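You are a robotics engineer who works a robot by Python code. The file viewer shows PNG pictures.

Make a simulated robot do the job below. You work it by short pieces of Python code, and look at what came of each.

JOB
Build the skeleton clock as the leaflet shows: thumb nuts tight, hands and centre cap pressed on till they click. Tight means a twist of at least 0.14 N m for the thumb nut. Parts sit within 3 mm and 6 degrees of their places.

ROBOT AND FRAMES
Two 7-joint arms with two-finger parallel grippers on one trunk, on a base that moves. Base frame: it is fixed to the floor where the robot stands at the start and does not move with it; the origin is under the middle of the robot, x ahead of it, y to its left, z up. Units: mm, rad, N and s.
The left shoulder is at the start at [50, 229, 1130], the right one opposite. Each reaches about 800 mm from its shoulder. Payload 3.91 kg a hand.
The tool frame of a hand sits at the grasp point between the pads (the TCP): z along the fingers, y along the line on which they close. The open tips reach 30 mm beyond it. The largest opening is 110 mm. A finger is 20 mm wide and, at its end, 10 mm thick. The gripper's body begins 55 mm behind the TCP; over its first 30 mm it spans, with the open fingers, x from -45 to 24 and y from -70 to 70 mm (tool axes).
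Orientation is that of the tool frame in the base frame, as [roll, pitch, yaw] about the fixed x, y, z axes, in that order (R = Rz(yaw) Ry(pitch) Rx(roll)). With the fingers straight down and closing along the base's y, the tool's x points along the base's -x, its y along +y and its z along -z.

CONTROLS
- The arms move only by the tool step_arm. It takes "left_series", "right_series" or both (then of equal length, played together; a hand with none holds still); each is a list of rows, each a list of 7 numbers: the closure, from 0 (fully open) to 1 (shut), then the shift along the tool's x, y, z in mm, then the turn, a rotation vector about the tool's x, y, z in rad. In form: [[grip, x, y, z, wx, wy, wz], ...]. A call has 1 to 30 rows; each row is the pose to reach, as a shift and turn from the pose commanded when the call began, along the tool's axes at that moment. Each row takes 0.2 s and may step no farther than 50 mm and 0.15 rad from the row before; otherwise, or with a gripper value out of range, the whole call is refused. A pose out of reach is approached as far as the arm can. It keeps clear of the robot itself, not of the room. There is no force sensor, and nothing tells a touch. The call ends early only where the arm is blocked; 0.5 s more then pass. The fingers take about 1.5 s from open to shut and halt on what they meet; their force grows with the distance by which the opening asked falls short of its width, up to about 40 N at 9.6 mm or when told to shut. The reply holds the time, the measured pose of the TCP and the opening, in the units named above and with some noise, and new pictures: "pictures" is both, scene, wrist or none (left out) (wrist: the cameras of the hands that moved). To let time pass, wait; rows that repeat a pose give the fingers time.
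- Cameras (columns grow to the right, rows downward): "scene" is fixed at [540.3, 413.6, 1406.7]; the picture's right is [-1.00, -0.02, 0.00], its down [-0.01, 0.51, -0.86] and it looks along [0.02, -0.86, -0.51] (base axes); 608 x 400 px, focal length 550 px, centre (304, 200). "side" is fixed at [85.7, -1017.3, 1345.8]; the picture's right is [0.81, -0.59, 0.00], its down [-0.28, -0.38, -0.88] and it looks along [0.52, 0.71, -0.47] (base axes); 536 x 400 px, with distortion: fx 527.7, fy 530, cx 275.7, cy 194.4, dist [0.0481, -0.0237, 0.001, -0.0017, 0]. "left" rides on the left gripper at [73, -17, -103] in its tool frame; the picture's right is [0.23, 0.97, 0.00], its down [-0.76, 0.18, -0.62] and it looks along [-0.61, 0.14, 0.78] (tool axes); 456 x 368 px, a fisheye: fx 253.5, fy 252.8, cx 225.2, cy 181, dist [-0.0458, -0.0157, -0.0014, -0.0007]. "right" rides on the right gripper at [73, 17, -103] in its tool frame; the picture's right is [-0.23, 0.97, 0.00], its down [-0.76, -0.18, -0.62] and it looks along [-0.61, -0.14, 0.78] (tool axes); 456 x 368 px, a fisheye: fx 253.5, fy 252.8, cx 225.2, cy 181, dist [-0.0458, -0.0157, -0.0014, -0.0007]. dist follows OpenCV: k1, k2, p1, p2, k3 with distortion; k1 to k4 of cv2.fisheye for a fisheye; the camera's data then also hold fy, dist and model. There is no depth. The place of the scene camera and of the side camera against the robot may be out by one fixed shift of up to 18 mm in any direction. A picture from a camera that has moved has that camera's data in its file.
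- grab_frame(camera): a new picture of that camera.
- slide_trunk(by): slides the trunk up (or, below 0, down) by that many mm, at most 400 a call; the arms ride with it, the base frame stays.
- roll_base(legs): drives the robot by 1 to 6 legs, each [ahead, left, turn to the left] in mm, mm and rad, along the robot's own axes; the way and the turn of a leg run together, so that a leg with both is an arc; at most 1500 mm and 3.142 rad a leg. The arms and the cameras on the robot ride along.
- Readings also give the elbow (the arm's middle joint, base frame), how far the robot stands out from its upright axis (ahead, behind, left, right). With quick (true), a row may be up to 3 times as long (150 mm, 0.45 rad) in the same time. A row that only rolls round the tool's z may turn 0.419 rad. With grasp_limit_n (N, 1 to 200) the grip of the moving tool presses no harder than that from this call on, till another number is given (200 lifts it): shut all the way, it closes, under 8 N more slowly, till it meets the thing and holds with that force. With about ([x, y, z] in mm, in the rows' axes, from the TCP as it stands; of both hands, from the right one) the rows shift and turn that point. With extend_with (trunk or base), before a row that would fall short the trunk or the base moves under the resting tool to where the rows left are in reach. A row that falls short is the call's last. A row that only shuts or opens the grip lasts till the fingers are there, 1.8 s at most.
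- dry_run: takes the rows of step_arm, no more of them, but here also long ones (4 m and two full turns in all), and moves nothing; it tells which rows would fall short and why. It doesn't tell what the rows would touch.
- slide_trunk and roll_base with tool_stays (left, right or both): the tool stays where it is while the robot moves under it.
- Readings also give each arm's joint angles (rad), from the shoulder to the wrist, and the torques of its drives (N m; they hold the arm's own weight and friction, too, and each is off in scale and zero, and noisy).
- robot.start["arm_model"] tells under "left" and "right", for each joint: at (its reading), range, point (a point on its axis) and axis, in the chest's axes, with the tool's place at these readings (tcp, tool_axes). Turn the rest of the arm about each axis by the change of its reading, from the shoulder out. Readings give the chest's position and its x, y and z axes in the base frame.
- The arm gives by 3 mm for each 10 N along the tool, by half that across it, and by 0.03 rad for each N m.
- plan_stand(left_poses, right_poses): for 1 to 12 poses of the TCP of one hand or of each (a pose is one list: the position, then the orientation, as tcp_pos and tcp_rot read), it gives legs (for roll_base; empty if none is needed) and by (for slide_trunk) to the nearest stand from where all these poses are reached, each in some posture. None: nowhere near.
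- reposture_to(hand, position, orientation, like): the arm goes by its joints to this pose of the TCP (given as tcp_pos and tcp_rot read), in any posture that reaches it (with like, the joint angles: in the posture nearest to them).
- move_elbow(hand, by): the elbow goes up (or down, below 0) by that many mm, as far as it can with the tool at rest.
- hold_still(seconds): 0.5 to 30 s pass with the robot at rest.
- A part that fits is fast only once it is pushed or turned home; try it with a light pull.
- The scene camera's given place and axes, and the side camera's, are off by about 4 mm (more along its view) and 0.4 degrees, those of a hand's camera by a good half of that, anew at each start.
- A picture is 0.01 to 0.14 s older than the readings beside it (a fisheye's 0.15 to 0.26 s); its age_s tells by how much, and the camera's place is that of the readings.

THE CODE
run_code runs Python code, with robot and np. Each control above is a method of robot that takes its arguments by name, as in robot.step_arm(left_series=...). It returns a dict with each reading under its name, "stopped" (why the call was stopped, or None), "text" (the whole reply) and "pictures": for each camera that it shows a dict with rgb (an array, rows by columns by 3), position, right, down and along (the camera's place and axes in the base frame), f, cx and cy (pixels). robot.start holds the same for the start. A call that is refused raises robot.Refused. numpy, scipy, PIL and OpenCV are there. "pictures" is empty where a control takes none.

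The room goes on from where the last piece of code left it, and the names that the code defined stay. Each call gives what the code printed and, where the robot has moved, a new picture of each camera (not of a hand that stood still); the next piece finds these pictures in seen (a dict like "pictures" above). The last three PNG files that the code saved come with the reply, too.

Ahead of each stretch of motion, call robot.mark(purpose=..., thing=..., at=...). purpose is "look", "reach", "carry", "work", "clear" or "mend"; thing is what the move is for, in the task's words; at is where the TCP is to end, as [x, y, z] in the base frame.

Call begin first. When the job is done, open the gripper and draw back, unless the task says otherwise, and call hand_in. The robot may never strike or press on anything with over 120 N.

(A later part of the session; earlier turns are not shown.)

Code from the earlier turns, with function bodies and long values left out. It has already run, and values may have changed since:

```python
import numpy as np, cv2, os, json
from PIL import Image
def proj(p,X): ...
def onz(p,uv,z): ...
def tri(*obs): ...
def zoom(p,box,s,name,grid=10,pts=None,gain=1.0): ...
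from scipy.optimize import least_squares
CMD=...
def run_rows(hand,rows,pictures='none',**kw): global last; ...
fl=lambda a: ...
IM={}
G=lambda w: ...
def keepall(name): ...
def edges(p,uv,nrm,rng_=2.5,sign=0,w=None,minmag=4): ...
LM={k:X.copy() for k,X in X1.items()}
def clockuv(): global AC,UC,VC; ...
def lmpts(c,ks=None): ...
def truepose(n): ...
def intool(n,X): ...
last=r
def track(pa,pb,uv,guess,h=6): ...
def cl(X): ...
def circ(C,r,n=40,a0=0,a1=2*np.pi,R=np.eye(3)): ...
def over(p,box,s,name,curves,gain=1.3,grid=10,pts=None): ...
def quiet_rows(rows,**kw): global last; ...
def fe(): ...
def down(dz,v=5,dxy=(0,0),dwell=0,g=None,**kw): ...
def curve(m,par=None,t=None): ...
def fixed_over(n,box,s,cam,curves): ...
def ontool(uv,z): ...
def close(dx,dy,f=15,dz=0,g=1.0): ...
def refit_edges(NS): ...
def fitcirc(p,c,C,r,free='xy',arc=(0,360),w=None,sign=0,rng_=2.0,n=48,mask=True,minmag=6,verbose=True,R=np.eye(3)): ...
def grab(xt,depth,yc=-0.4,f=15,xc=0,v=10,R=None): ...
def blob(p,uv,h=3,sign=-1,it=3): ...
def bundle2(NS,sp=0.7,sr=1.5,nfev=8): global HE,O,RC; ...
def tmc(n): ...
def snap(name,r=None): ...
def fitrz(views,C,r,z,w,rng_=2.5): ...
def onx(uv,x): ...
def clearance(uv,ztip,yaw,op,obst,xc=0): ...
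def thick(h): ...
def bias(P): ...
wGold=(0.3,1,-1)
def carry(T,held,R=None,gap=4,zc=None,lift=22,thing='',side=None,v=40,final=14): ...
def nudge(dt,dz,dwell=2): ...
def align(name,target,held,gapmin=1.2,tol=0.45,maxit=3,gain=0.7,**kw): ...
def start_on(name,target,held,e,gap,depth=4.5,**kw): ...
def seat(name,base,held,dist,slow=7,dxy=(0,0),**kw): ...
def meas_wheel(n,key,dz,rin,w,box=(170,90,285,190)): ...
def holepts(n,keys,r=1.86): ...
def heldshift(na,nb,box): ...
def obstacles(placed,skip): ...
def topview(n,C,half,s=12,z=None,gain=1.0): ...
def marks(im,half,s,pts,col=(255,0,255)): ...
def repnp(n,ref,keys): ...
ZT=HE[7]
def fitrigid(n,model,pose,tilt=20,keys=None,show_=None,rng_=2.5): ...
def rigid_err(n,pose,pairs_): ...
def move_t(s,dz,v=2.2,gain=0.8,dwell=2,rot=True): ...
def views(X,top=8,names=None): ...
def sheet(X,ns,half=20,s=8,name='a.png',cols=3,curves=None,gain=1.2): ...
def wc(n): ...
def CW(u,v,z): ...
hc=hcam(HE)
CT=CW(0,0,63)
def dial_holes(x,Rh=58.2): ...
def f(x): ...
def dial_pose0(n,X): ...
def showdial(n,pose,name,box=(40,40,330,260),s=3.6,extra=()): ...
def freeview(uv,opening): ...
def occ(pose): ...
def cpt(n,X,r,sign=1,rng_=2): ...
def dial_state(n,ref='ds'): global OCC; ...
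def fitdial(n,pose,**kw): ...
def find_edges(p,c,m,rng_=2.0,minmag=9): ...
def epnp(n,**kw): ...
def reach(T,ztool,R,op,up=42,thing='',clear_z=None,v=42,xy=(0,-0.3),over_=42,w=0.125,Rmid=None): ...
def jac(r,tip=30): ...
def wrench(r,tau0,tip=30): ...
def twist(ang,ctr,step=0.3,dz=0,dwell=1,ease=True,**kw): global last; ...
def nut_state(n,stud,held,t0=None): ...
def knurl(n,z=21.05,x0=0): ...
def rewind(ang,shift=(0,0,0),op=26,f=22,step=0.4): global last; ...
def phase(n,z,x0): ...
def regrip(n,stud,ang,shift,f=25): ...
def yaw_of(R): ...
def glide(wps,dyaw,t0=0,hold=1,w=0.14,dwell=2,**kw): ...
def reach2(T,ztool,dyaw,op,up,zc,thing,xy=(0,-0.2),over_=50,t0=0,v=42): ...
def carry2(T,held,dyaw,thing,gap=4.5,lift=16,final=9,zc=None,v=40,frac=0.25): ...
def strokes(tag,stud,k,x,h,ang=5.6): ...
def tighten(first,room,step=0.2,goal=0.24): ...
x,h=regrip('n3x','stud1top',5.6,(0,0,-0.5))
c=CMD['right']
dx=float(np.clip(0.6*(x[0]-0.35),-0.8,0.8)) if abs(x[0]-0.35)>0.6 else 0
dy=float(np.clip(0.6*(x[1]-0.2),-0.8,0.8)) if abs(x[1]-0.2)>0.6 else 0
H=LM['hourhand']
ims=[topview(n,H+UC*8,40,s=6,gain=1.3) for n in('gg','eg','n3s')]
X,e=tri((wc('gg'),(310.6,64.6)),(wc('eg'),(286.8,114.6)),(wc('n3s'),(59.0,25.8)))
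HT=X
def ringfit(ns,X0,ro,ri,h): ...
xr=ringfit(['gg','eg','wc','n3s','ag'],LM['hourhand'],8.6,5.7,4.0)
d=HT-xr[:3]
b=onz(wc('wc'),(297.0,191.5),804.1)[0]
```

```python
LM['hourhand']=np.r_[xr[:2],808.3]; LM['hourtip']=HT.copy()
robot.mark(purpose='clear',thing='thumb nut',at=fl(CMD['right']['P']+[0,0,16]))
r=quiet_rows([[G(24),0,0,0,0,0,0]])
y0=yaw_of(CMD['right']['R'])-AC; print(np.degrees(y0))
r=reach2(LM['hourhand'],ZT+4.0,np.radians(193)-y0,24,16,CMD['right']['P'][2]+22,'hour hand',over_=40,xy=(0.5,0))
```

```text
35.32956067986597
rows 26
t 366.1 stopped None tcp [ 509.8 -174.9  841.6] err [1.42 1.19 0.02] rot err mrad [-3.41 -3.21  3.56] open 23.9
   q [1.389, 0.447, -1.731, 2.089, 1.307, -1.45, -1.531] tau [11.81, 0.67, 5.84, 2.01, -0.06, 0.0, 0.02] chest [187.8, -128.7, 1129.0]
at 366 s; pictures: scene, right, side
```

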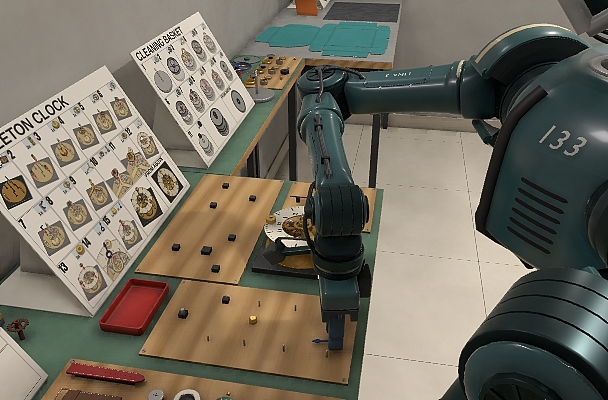

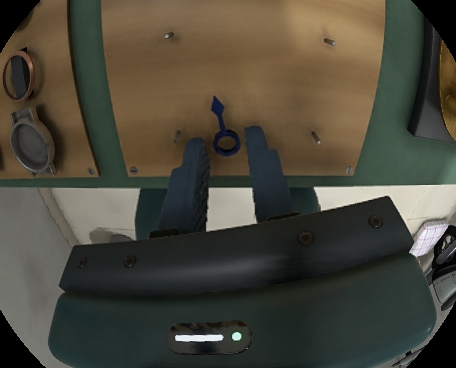

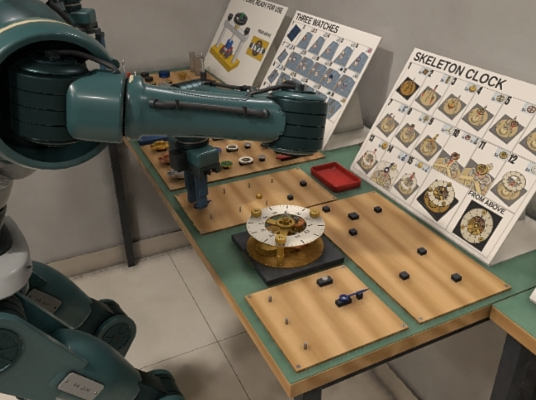

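```python
keepall('ug'); epnp('ug',sp=2); c=wc('ug'); print(lmpts(c,['screwA_nearL','screwA_nearR']))
zoom(IM['ug'],(120,160,150,185),10,'c.png')
def screwpt(n,k):
    c=wc(n); x=fitcirc(IM[n],c,LM[k],3.3,'xyr',w=np.array([-1,0,1.]),mask=False,rng_=2,verbose=False,minmag=3); return proj(c,x[:3])[0]
o={k:screwpt('ug',k) for k in('screwA_nearL','screwA_nearR')}; print(o); epnp('ug',sp=2,pts=o); print('tmc',tmc('ug'),fe()); c=wc('ug')
xr2=ringfit(['gg','eg','wc','n3s','ag','ug'],LM['hourhand'],8.6,5.7,4.0)
xt=intool('ug',LM['hourhand']); print('ring',xt,'tip',intool('ug',LM['hourtip']),'board',intool('ug',np.r_[LM['hourhand'][:2],804.1]))
over(IM['ug'],(190,88,265,165),13,'b.png',[proj(hc,circ(xt,8.56)),proj(hc,circ(xt,5.79)),proj(hc,circ(xt+[0,0,4],8.56)),proj(c,LM['hourtip'])],gain=1.8);
```

```text
ug d [ 0.84 -0.8  -0.02 -0.75 -0.52 -1.01] sd [0.23 0.2  0.17] rim:24/-0.0/0.1 Aright:26/0.7/0.7 Aleft:25/0.0/0.1 Anear:19/0.2/0.2
[[133.61 169.73]
 [348.36 168.72]]
{'screwA_nearL': array([133.38, 170.03]), 'screwA_nearR': array([348.52, 169.43])}
ug d [ 0.91 -0.85 -0.18 -0.7  -1.17 -0.97] sd [0.16 0.17 0.15] rim:24/-0.0/0.2 Aright:26/0.6/0.6 Aleft:25/-0.1/0.1 Anear:19/-0.1/0.1
tmc [ 2.33  0.34 -0.16] [ 1.87 -0.18  0.34]
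[ 509.52 -175.84  808.47    8.55    5.85    3.72] mad 0.2
ring [-1.36 -0.14 33.11] tip [31.45 -0.18 34.67] board [-1.38 -0.16 37.31]
at 366 s; pictures: c.png, b.png
```

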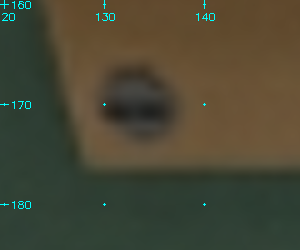

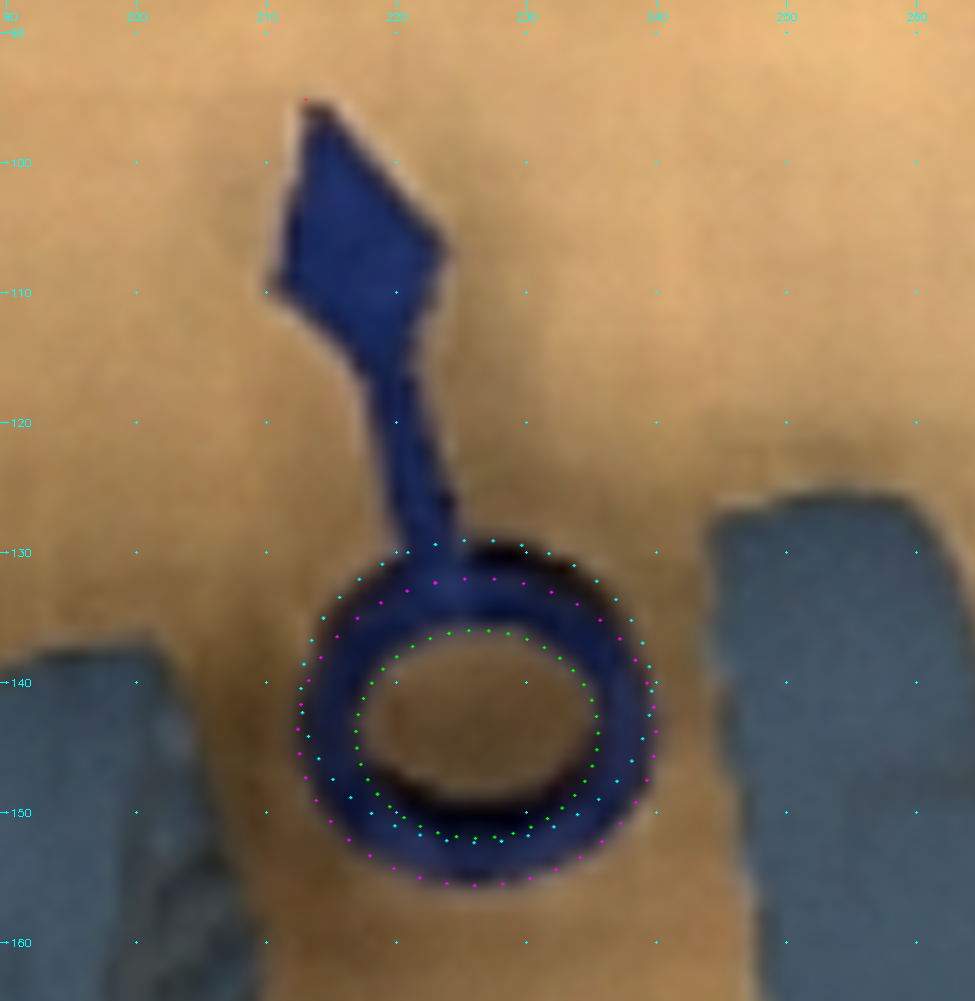

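```python
c=CMD['right']; robot.mark(purpose='reach',thing='hour hand',at=fl(c['P']+c['R']@np.r_[-1.1,0,7.6]))
g0=c['g']; rows=[[g0,-0.7,0,3.2,0,0,0],[g0,-1.1,0,6.2,0,0,0],[g0,-1.1,0,7.6,0,0,0],[g0,-1.1,0,7.6,0,0,0],[1.0,-1.1,0,7.6,0,0,0]]
r=run_rows('right',rows,grasp_limit_n=28)
snap('uc'); epnp('uc',sp=2,verbose=False); o={k:screwpt('uc',k) for k in('screwA_nearL','screwA_nearR')}; epnp('uc',sp=2,pts=o); c=wc('uc')
xt=intool('uc',LM['hourhand']); print('ring',xt,'tip',intool('uc',LM['hourtip']),'board',intool('uc',np.r_[LM['hourhand'][:2],804.1]))
over(IM['uc'],(190,88,265,170),12,'b.png',[proj(hc,circ(xt,8.56)),proj(hc,circ(xt,5.79)),proj(hc,circ(xt+[0,0,4],8.56)),proj(c,LM['hourtip'])],gain=2);
```

```text
t 367.8 stopped None tcp [ 508.8 -176.5  835.9] err [ 1.52 -0.35  1.92] rot err mrad [ 0.77 -2.96  1.56] open 15.5
   q [1.377, 0.45, -1.742, 2.089, 1.288, -1.44, -1.529] tau [11.01, -0.14, 5.18, 1.67, -0.11, 0.11, 0.04] chest [187.6, -128.7, 1129.0]
uc d [ 0.54 -0.   -0.53 -0.3  -1.56 -0.41] sd [0.16 0.17 0.15] rim:19/0.1/0.2 Aright:26/0.8/0.8 Aleft:24/-0.2/0.2 Anear:19/-0.1/0.1
ring [ 0.07 -0.66 27.07] tip [32.87 -0.74 28.65] board [ 0.05 -0.66 31.27]
at 368 s; pictures: scene, right, side, b.png
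```

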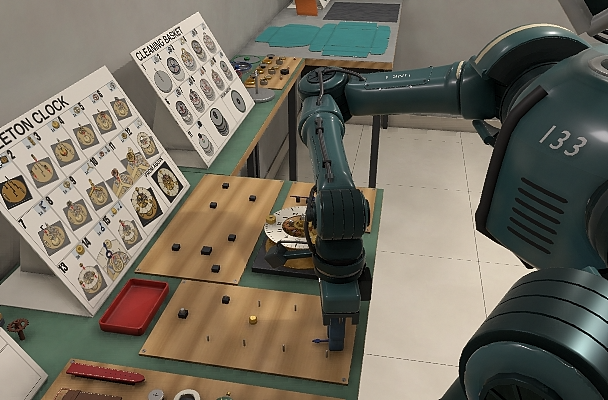

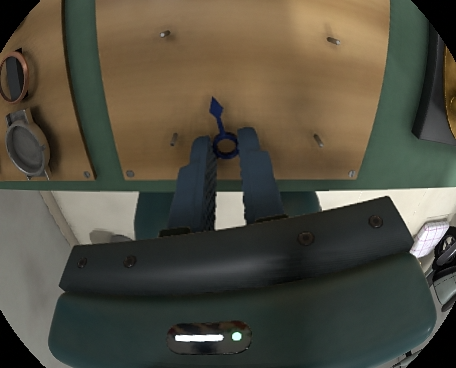

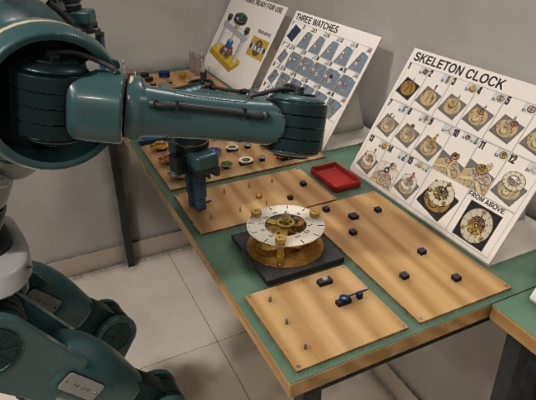

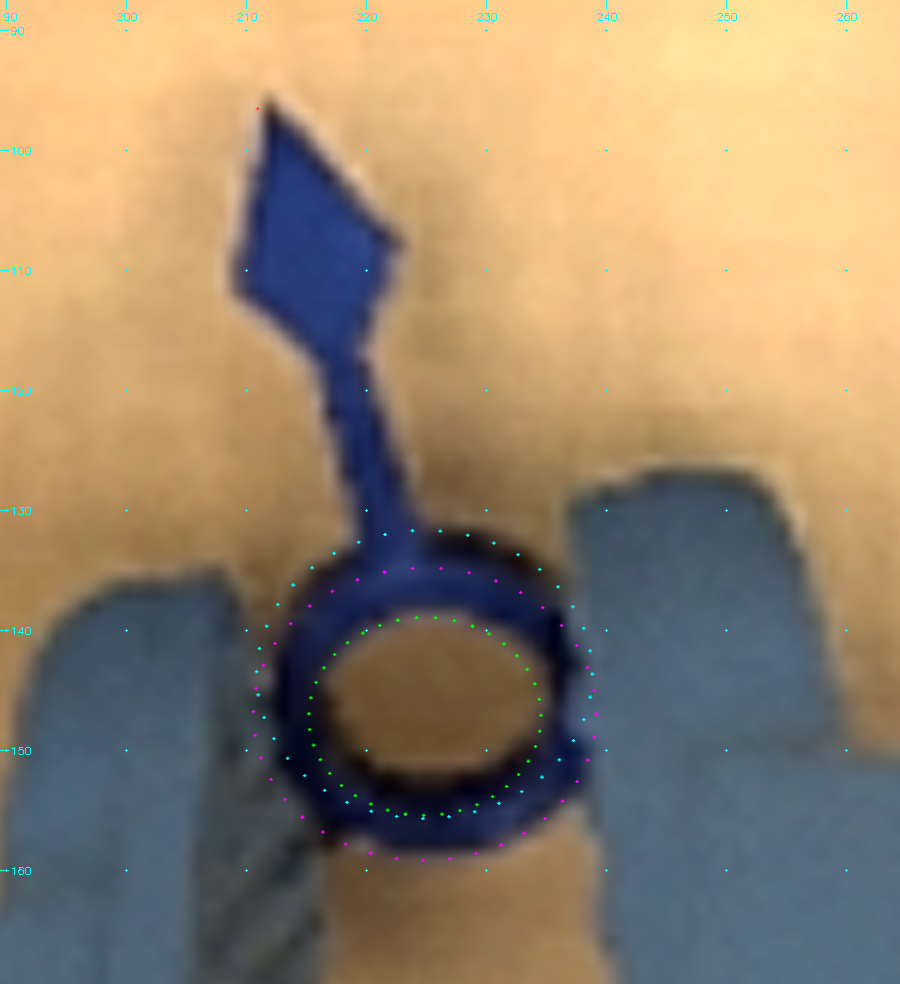

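```python
def ring_in_tool(n,x0,ri,h,ro=None):
    p=IM[n]; x=np.array(x0,float); t=np.linspace(0,2*np.pi,64,endpoint=False); cs=np.stack([np.cos(t),np.sin(t),0*t],1); v=hc['position'][:2]/np.linalg.norm(hc['position'][:2]); near=cs[:,:2]@v
    for it in range(3):
        low=(near<0).astype(float); M=x+cs*ri+low[:,None]*[0,0,h]; a=proj(hc,M); nr=proj(hc,M-cs*0.1)-a; nr/=np.linalg.norm(nr,axis=1,keepdims=True)
        e,ok,mag=edges(p,a,nr,2.0,w=np.array([1,0.6,-0.2]),minmag=4); ok&=np.abs(near)>0.25
        s=least_squares(lambda y:((proj(hc,np.r_[y,x[2]]+cs[ok]*ri+low[ok,None]*[0,0,h])-e[ok])*nr[ok]).sum(1),x[:2],loss='cauchy',f_scale=0.4); x[:2]=s.x
    print(n,'ring in tool',x,'n',ok.sum(),'mad',np.median(np.abs(s.fun)).round(2)); return x
top=ring_in_tool('uc',[0.3,-0.2,27.07],5.85,3.8); tip=ontool((212.0,95.8),28.0); print(tip,np.degrees(np.arctan2(*(tip-top)[[1,0]])))
held=top+[0,0,4.0]
r=carry2(LM['ctop'],held,np.radians(180)-(yaw_of(CMD['right']['R'])-AC)%(2*np.pi),'hour hand',gap=4,lift=22,final=6,frac=0.3)
```

```text
uc ring in tool [ 0.16  0.   27.07] n 54 mad 0.1
[33.39  0.   28.  ] -0.0023268176293749923
rows 14
t 370.7 stopped None tcp [ 558.2 -404.   915.4] err [-0.86 -0.49 -2.51] rot err mrad [-1.57  0.27  1.46] open 15.4
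   q [1.538, 1.19, -1.606, 2.154, 1.522, -1.525, -2.009] tau [9.2, 0.02, 6.11, 0.82, 0.01, 0.04, 0.04] chest [185.5, -127.9, 1126.1]
at 371 s; pictures: scene, right, side
```

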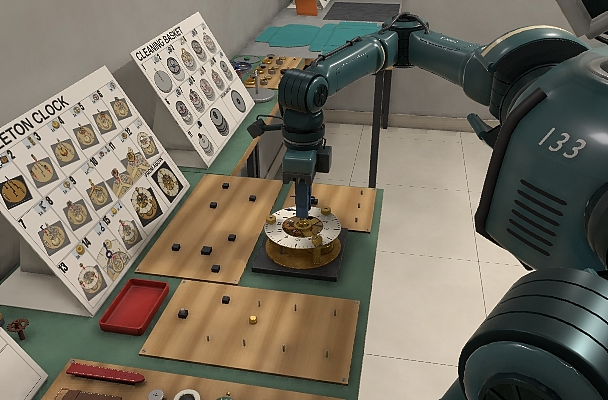

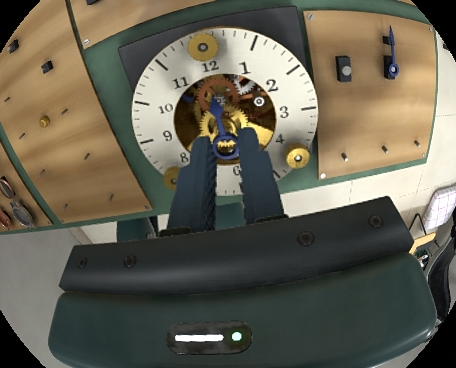

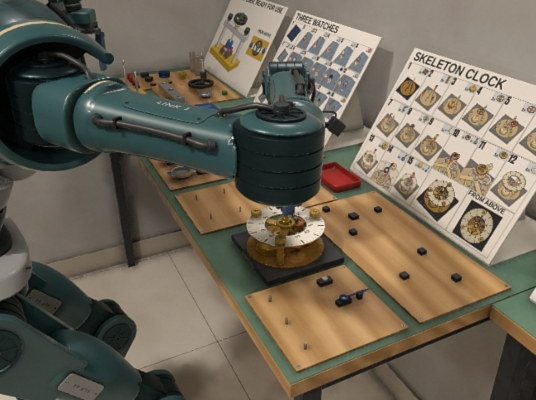

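```python
keepall('us'); epnp('us'); c=wc('us'); print('tmc',tmc('us'),'fe',fe())
for n in('n1t3','n1u','n1y','n3s','n3x'):
    cc=wc(n); a=fitcirc(IM[n],cc,CW(0,0,45.6),11.18,'xy',w=-np.array(wGold),rng_=2,minmag=3,verbose=False); b=fitcirc(IM[n],cc,CT,3.4,'xy',w=np.array([-0.5,0,1.2]),rng_=1.5,minmag=3,verbose=False); print(n,'hour wheel',cl(a[:3])[:2],'cannon',cl(b[:3])[:2])
HW=CW(0,0,56.7); x=intool('us',HW); print('tube-held',x-held)
over(IM['us'],(190,88,265,170),12,'b.png',[proj(hc,circ(top,5.85)),proj(c,circ(HW,5.3)),proj(c,circ(CT,3.4)),proj(hc,tip)],gain=1.4);
Image.fromarray(np.hstack([topview(n,HW,12,s=22,gain=1.3) for n in('n1t3','n3x')])).save('a.png')
```

```text
us d [-0.72  0.53  0.32 -1.37 -1.36  0.88] sd [0.09 0.08 0.11] Cnear:32/0.6/0.6 Cfar:26/-0.6/0.6 Cleft:22/0.0/0.1 Cright:30/-0.1/0.1 Aright:52/0.3/0.3 Aleft:35/0.1/0.1 Anear:33/0.2/0.2 Bnear:22/0.6/0.6 Bleft:11/-0.1/0.1 dialO:88/0.0/0.1 dialI:82/-0.1/0.1
tmc [-1.58  0.05 -2.19] fe [-2.45  1.1  -2.2 ]
n1t3 hour wheel [0.2  0.28] cannon [ 0.21 -0.18]
n1u hour wheel [-0.01  0.  ] cannon [ 0.1  -0.73]
n1y hour wheel [0.16 0.05] cannon [ 0.23 -0.57]
n3s hour wheel [-0.5   0.21] cannon [-0.55 -0.26]
n3x hour wheel [-0.5   0.19] cannon [-0.56 -0.46]
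tube-held [ 1.83 -0.78 11.9 ]
at 371 s; pictures: b.png, a.png
```

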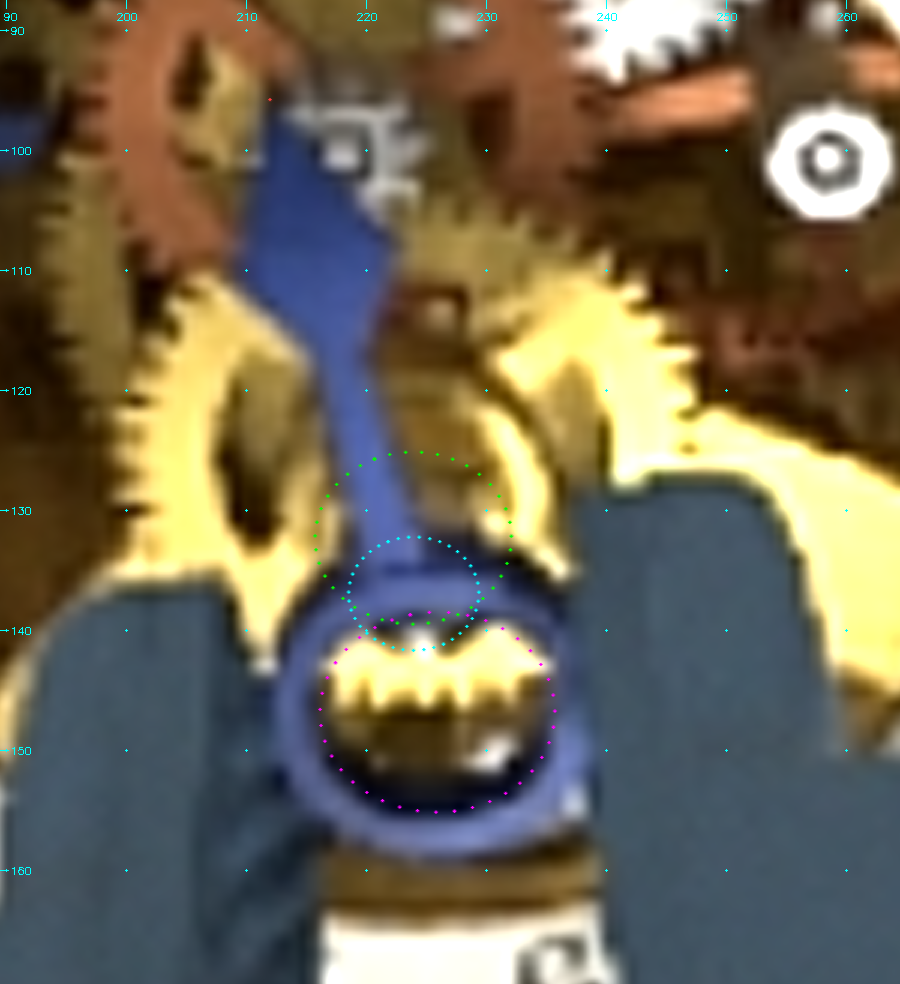

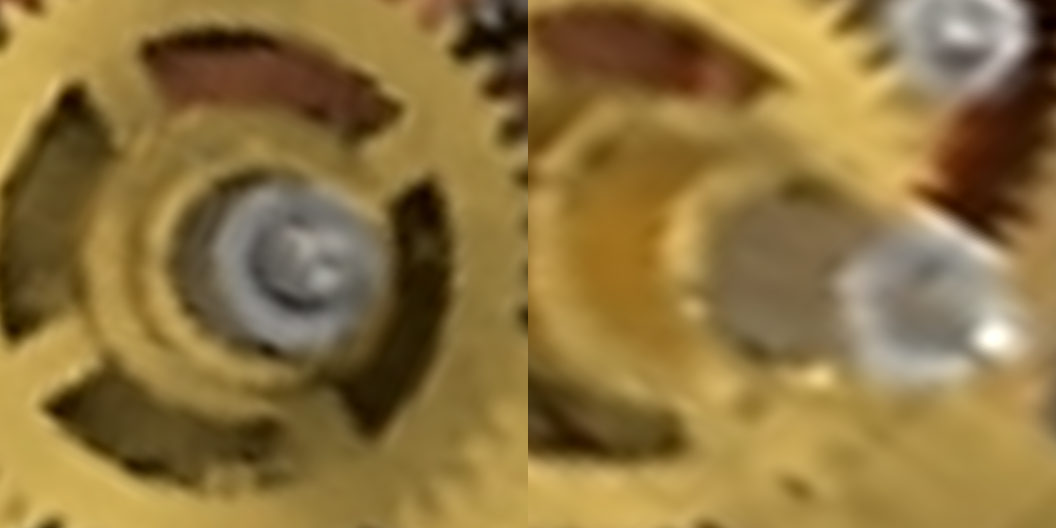

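```python
e=(x-held)[:2]; move_t(np.r_[e,0],9.6,v=2.4,gain=0.85); snap('us1'); epnp('us1',verbose=False); c=wc('us1'); x=intool('us1',HW); print('tube-held',x-held)
over(IM['us1'],(190,88,265,170),12,'b.png',[proj(hc,circ(top,5.85)),proj(c,circ(HW,5.3)),proj(c,circ(CT,3.4)),proj(hc,tip)],gain=1.4);
```

```text
lag [ 0.92 -0.35  2.04] tau [8.97, 0.96, 5.79, 0.88, -0.18, 0.15, 0.03] op 15.4
tube-held [-1.31  0.23  4.92]
at 372 s; pictures: scene, right, side, b.png
```

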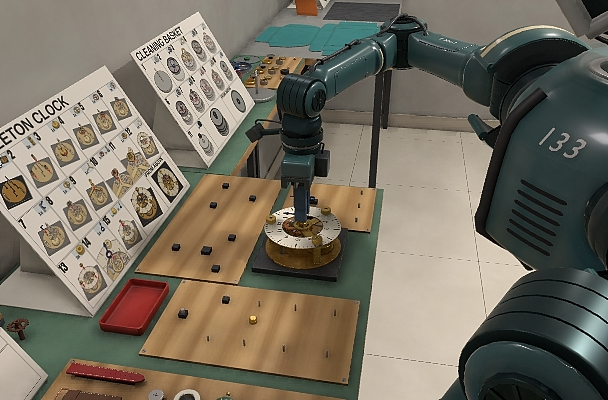

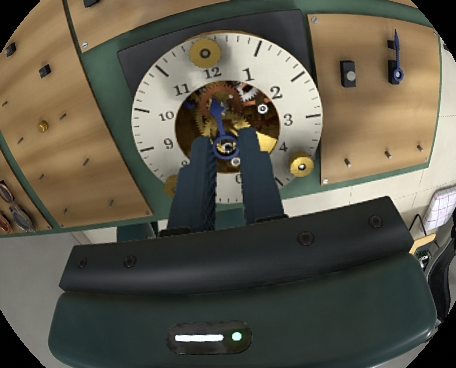

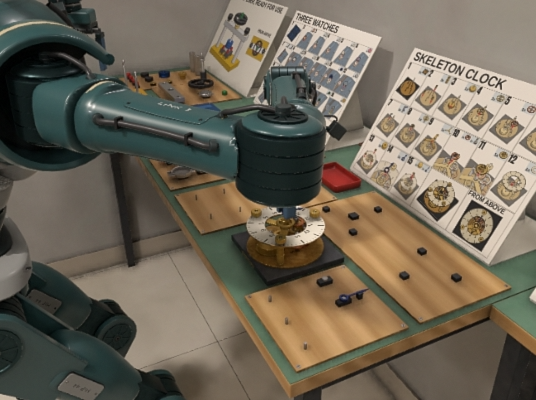

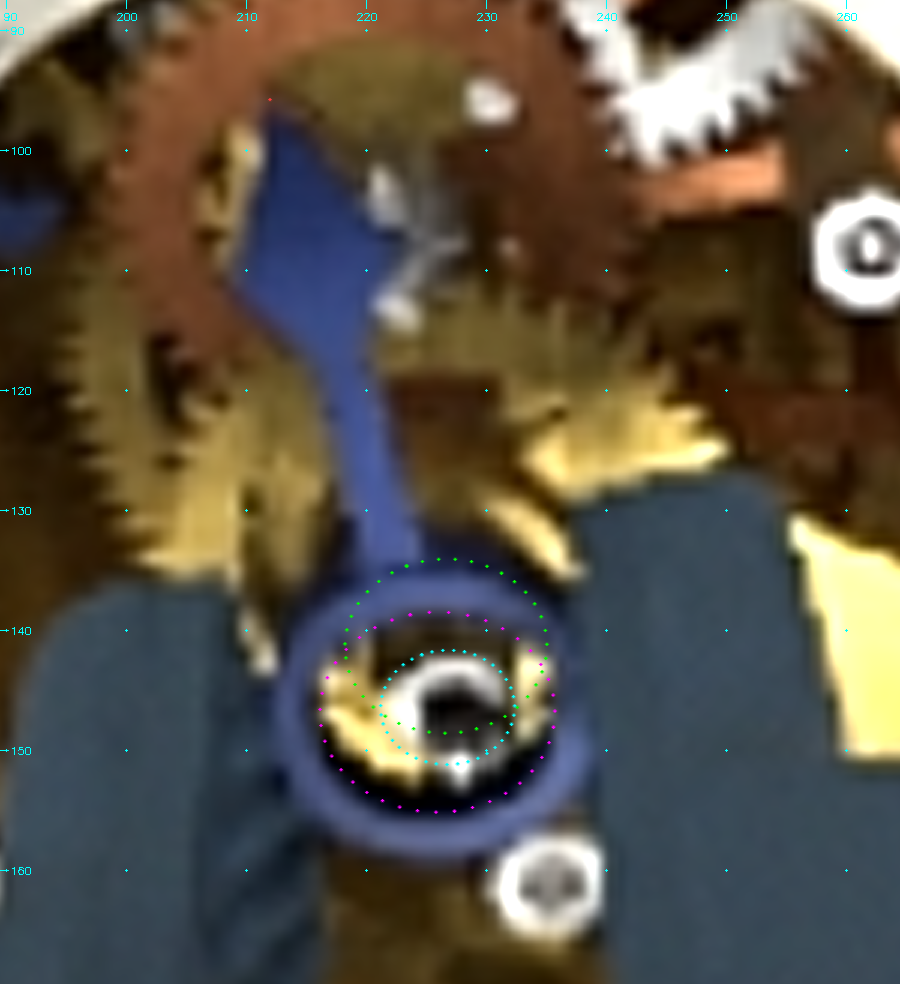

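```python
e=(x-held)[:2]; nudge(0.65*e,3.2); snap('us2'); epnp('us2',verbose=False); c=wc('us2'); x=intool('us2',HW); print('tube-held',x-held, last['right_joint torques'])
over(IM['us2'],(200,120,255,170),16,'b.png',[proj(hc,circ(top,5.85)),proj(c,circ(HW,5.3)),proj(c,circ(CT,3.4))],gain=1.4);
```

```text
tube-held [-1.26  0.19  0.81] [8.74, 0.91, 6.32, 1.06, -0.07, -0.02, 0.01]
at 373 s; pictures: scene, right, side, b.png
```

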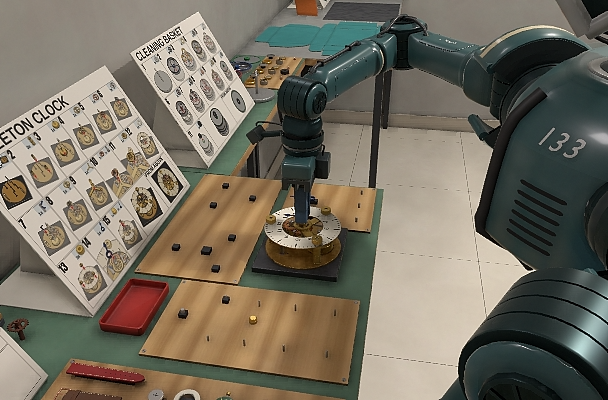

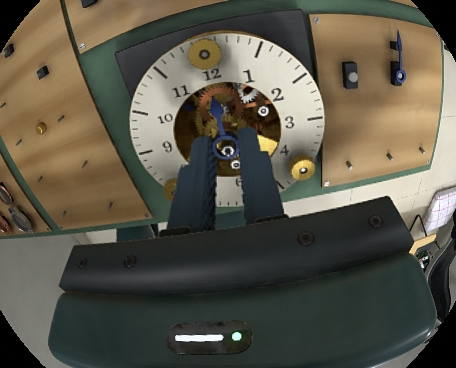

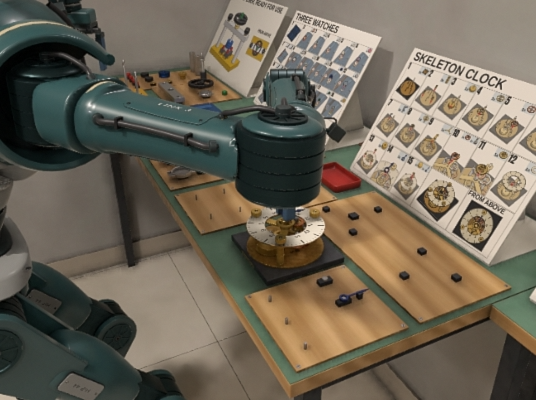

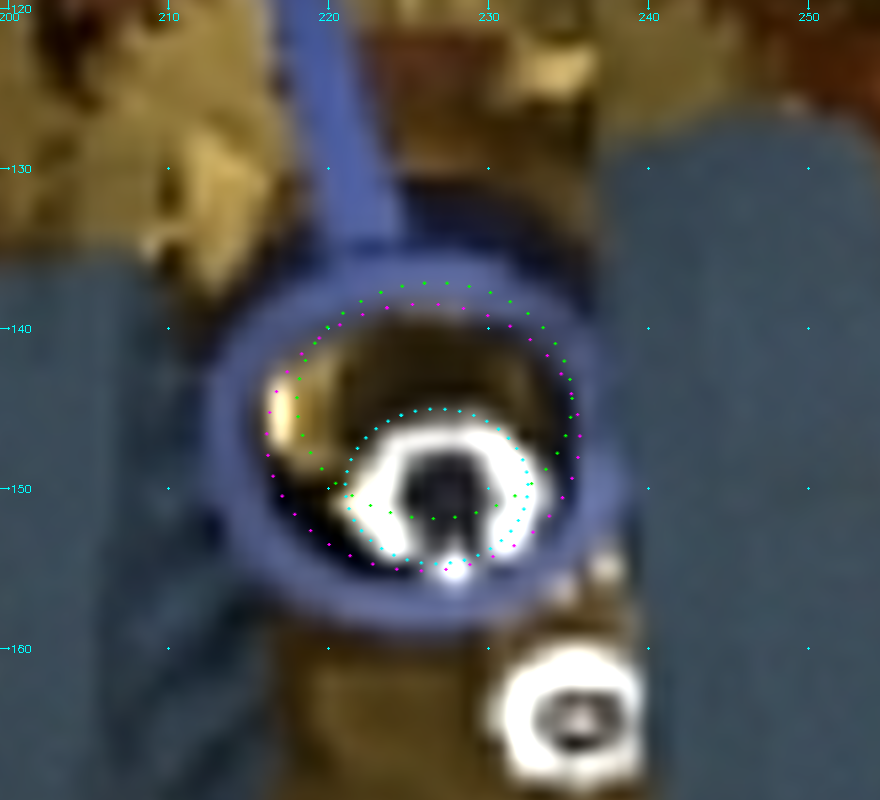

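```python
nudge(np.array([-1.0,0.0]),0); snap('us3'); epnp('us3',verbose=False); c=wc('us3'); x=intool('us3',HW); print('tube-held',x-held, last['right_joint torques'])
over(IM['us3'],(200,120,255,170),16,'b.png',[proj(hc,circ(top,5.85)),proj(c,circ(HW,5.3)),proj(c,circ(CT,3.4))],gain=1.4);
```

```text
tube-held [-0.22  0.03  0.67] [9.46, 0.61, 5.96, 0.84, -0.05, 0.02, 0.0]
at 374 s; pictures: scene, side, b.png
```

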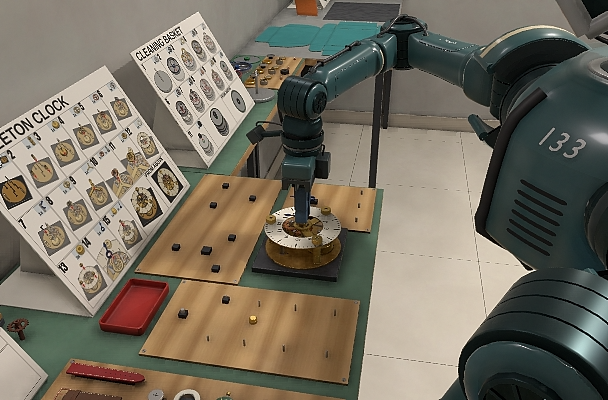

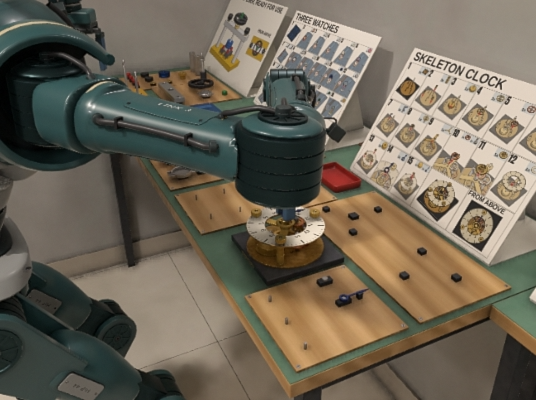

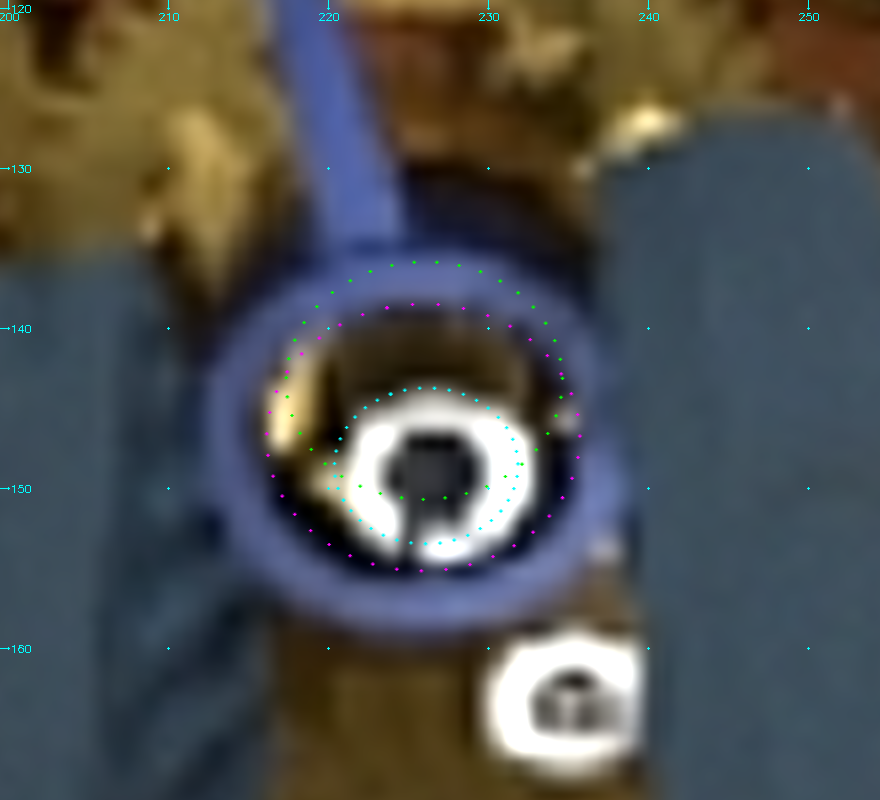

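```python
P_,R_=truepose('us3'); v=R_@(tip-top); print('heading',np.degrees(np.arctan2(v[1],v[0])-AC))
tau0=np.mean([IM[n]['reading']['right_joint torques'] for n in('us','us1','us2','us3')],0); tau0[4:]=[-0.04,0.03,0.02]
def press_state(n,X,held):
    snap(n); epnp(n,verbose=False); x=intool(n,X); F=wrench(last,tau0); print(n,'target-held',x-held,'F tool',CMD['right']['R'].T@F[:3],'tmc',tmc(n),'op',last['right_opening']); return x-held,F
robot.mark(purpose='work',thing='hour hand',at=fl(CMD['right']['P']-[0,0,7]))
move_t(np.array([-0.3,0,0]),5.0,v=1.7,gain=1); d,F=press_state('ui',HW,held); c=wc('ui')
over(IM['ui'],(190,88,265,170),12,'b.png',[proj(hc,circ(top,5.85)),proj(c,circ(HW,5.3)),proj(c,circ(CT,3.4)),proj(hc,tip)],gain=1.4);
```

```text
heading 0.1350213917061813
lag [ 0.33 -0.07  0.33] tau [9.54, 0.84, 6.3, 0.93, -0.1, 0.05, 0.03] op 15.4
ui target-held [ 0.12  0.04 -4.46] F tool [ 0.27  0.04 -0.87] tmc [ 0.77 -0.08 -0.76] op 15.4
at 375 s; pictures: scene, right, side, b.png
```

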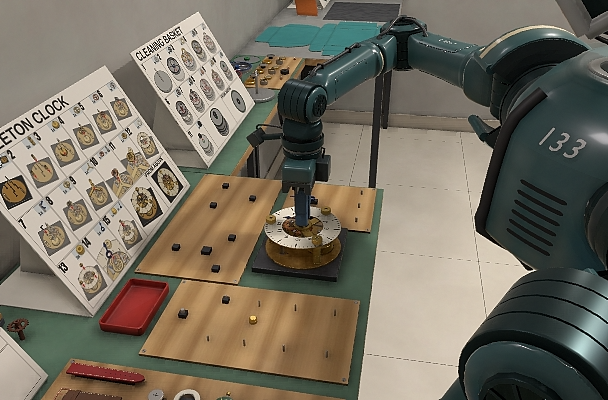

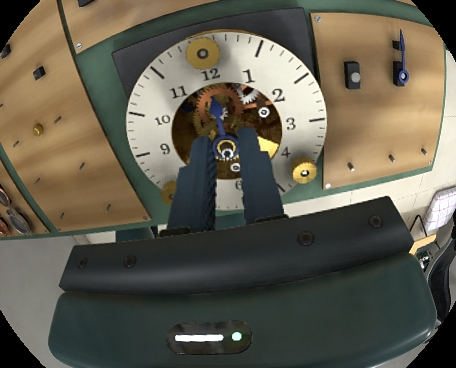

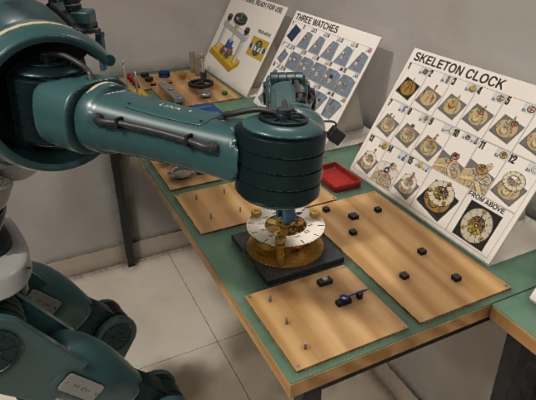

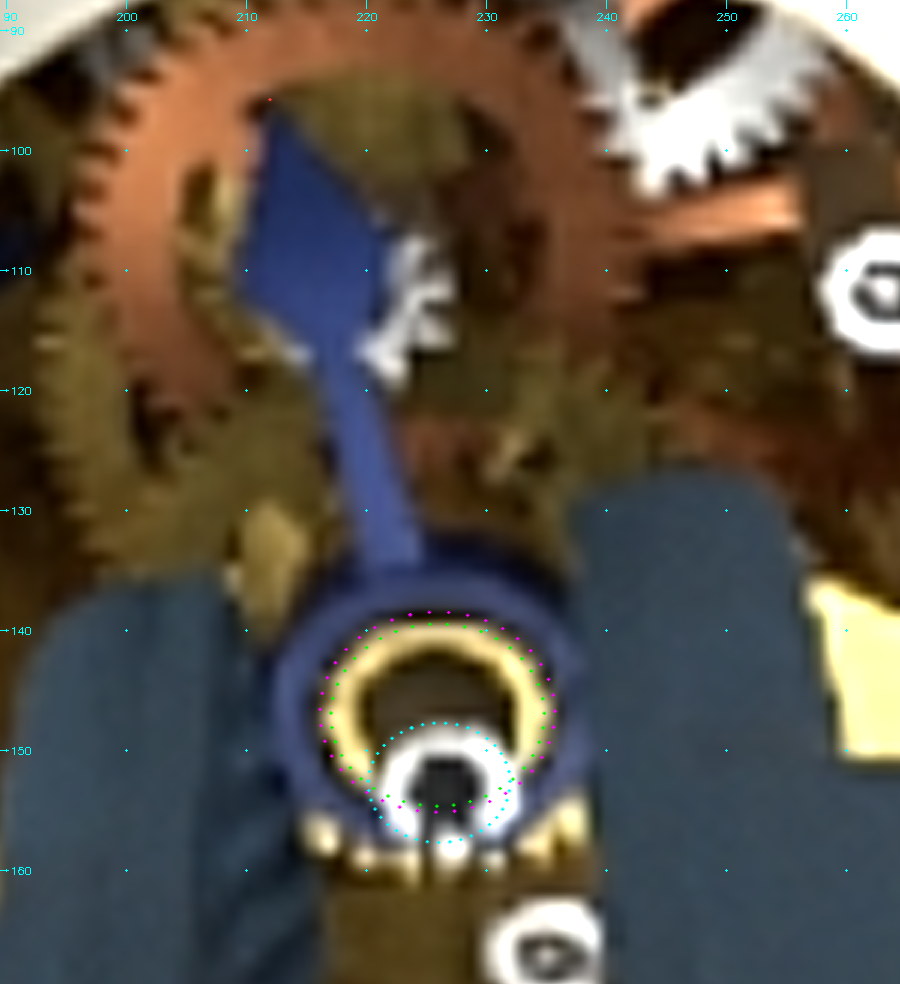

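```python
down(3.0,v=1.5,dwell=1,grasp_limit_n=38); d,F=press_state('up1',HW,held)
down(2.5,v=1.25,dwell=1); d,F=press_state('up2',HW,held)
Image.fromarray(np.hstack([zoom(IM[n],(200,90,250,168),7,None,gain=1.4) for n in('ui','up1','up2')])).save('a.png')
```

```text
down 3.0 fk [ 557.05 -402.24  897.32] lag [-1.1   0.05  0.29] fk-cmd [-1.52  0.67  0.2 ] op 14.9 tau [8.29, -0.05, 5.26, 0.25, -0.22, 0.22, 0.01] 
up1 target-held [ 0.14  0.07 -5.5 ] F tool [ 1.18 -0.43  3.85] tmc [ 0.77 -0.05  1.21] op 14.9
down 2.5 fk [ 558.1  -401.56  897.25] lag [1.06 0.68 2.43] fk-cmd [-0.46  1.35  2.64] op 14.9 tau [7.09, 0.07, 4.22, -0.13, -0.48, 0.61, -0.02] 
up2 target-held [ 0.55  0.1  -6.37] F tool [ 2.99 -1.46  9.33] tmc [0.35 0.09 2.83] op 14.9
at 376 s; pictures: scene, side, a.png
```

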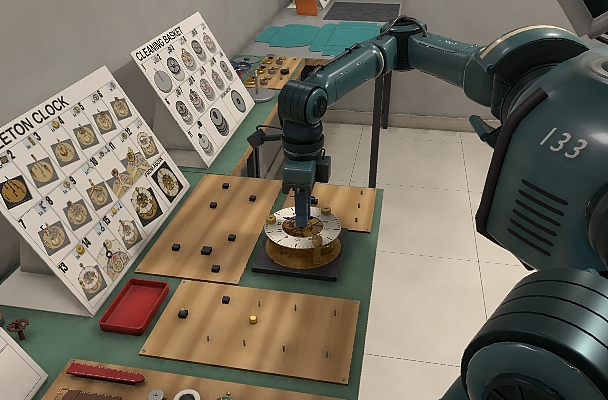

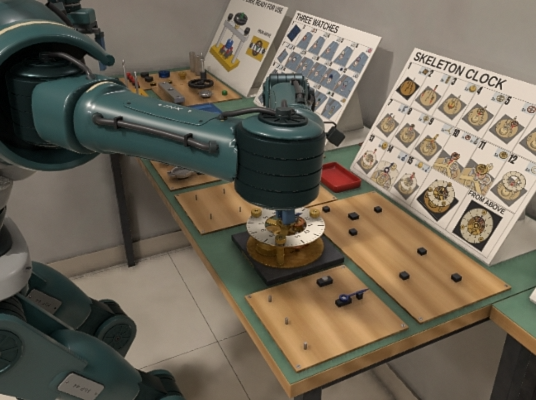

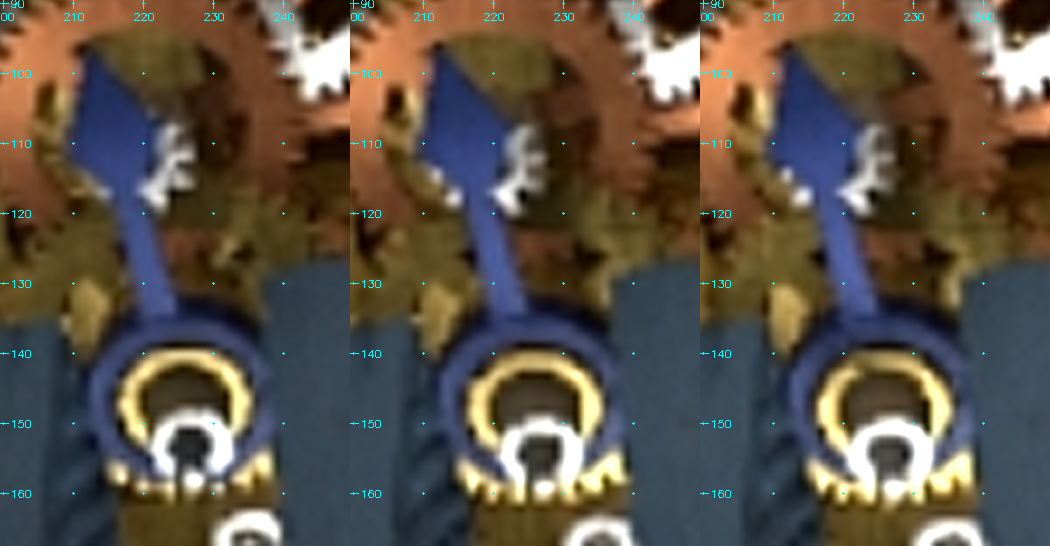

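```python
down(2.0,v=1.0,dwell=1,dxy=(CMD['right']['R']@np.r_[-0.3,0.1,0])[:2]); d,F=press_state('up3',HW,held)
down(2.0,v=1.0,dwell=1); d,F=press_state('up4',HW,held)
Image.fromarray(np.hstack([zoom(IM[n],(200,90,250,168),7,None,gain=1.4) for n in('up2','up3','up4')])).save('a.png')
```

```text
down 2.0 fk [ 557.55 -401.53  896.75] lag [-0.24  0.07  1.5 ] fk-cmd [-0.7   1.42  4.14] op 14.9 tau [5.83, -0.28, 2.94, 0.54, -0.33, 0.47, 0.01] 
up3 target-held [ 0.56  0.08 -6.39] F tool [ 2.   -1.26 12.78] tmc [0.59 0.1  4.81] op 14.9
down 2.0 fk [ 557.76 -401.67  896.78] lag [ 0.21 -0.14  2.03] fk-cmd [-0.48  1.28  6.17] op 14.9 tau [5.03, -0.49, 2.02, 0.22, -0.28, 0.63, -0.01] 
up4 target-held [ 0.56  0.1  -6.49] F tool [ 2.2  -1.93 16.28] tmc [0.59 0.16 6.72] op 14.9
at 378 s; pictures: scene, side, a.png
```

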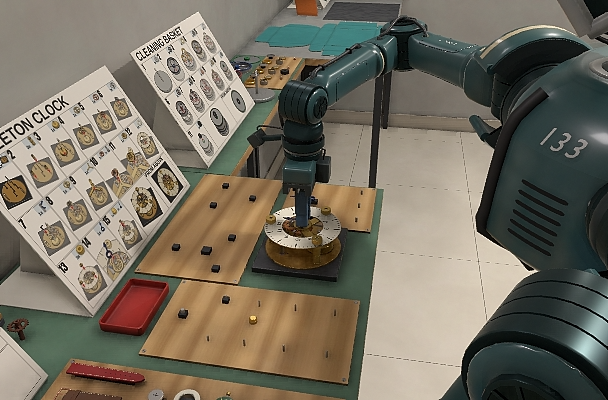

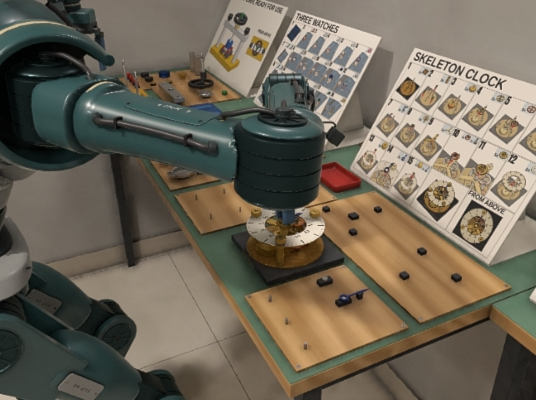

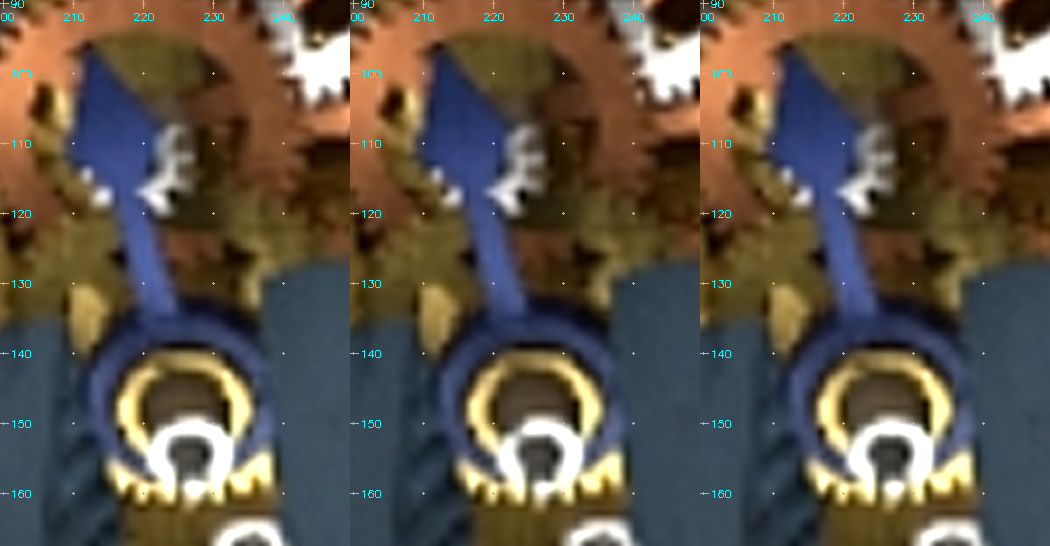

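```python
down(-9.3,v=3.1,dwell=2); d,F=press_state('upl',HW,held)
Image.fromarray(np.hstack([zoom(IM[n],(195,90,260,170),8,None,gain=1.4) for n in('up4','upl')])).save('a.png')
```

```text
down -9.3 fk [ 559.3  -402.87  900.4 ] lag [ 1.53 -1.2  -5.68] fk-cmd [1.05 0.09 0.49] op 14.9 tau [9.79, 0.88, 5.76, 0.88, -0.07, 0.06, -0.03] 
upl target-held [ 0.63 -0.04 -4.33] F tool [ 0.17 -0.01  0.23] tmc [ 0.61 -0.01 -0.42] op 14.9
at 379 s; pictures: scene, side, a.png
```

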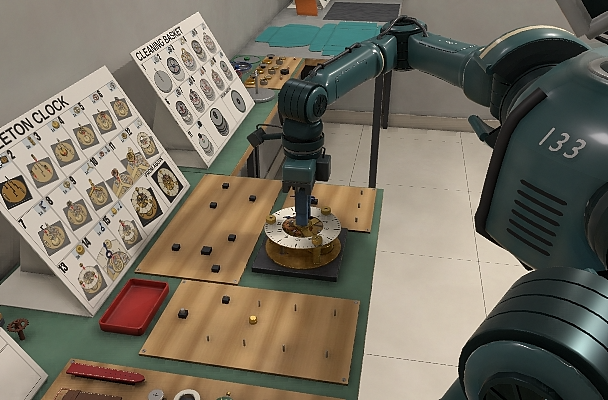

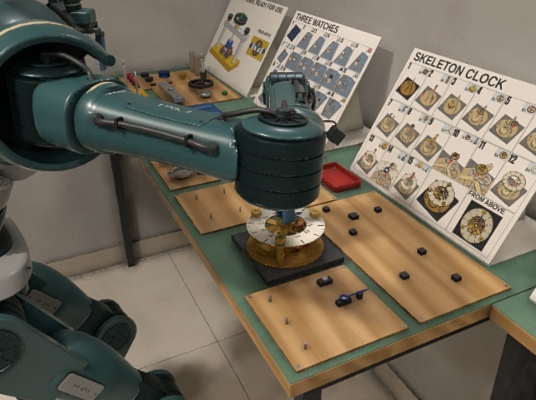

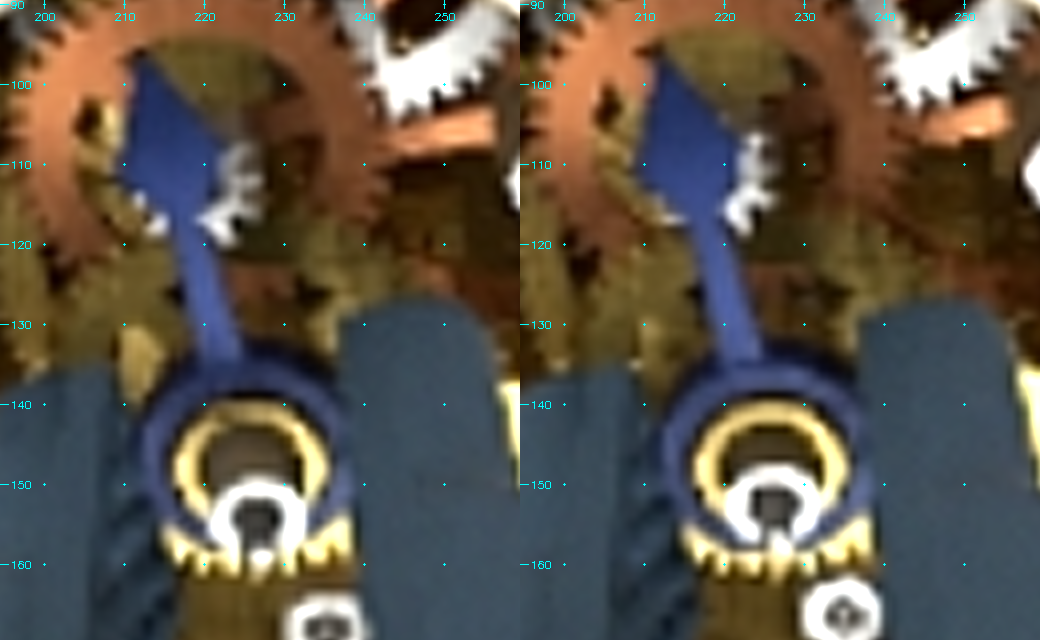

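```python
for n in('ui','up1','up2','up4','upl'):
    p=IM[n]; a=fitcirc(p,hc,np.r_[0.2,0,26],5.3,'xy',w=np.array([1,1,-0.5]),mask=False,rng_=1.8,verbose=False,arc=(-110,110)); b=fitcirc(p,hc,intool(n,CT),3.4,'xy',sign=1,mask=False,rng_=1.8,verbose=False,arc=(-90,90))
    q,cc=track(IM['up4'],p,np.array([234.,157.5]),np.array([234.,157.5]),3)
    print(n,'gold tube',proj(hc,a[:3])[0],'cannon',proj(hc,b[:3])[0],'wheel teeth',q,round(cc,2))
Image.fromarray(np.hstack([zoom(IM[n],(208,128,244,168),10,None,gain=1.2,grid=5) for n in('ui','up4','upl')])).save('a.png')
```

```text
ui gold tube [225.81 146.99] cannon [227.09 153.18] wheel teeth [234.25 156.76] 0.89
up1 gold tube [225.69 147.52] cannon [226.84 154.32] wheel teeth [234.1 157.3] 0.98
up2 gold tube [225.58 147.44] cannon [226.77 154.54] wheel teeth [233.97 157.45] 1.0
up4 gold tube [225.6  147.43] cannon [226.85 154.64] wheel teeth [234.  157.5] 1.0
upl gold tube [225.66 147.59] cannon [226.25 152.62] wheel teeth [233.77 157.19] 0.63
at 379 s; pictures: a.png
```

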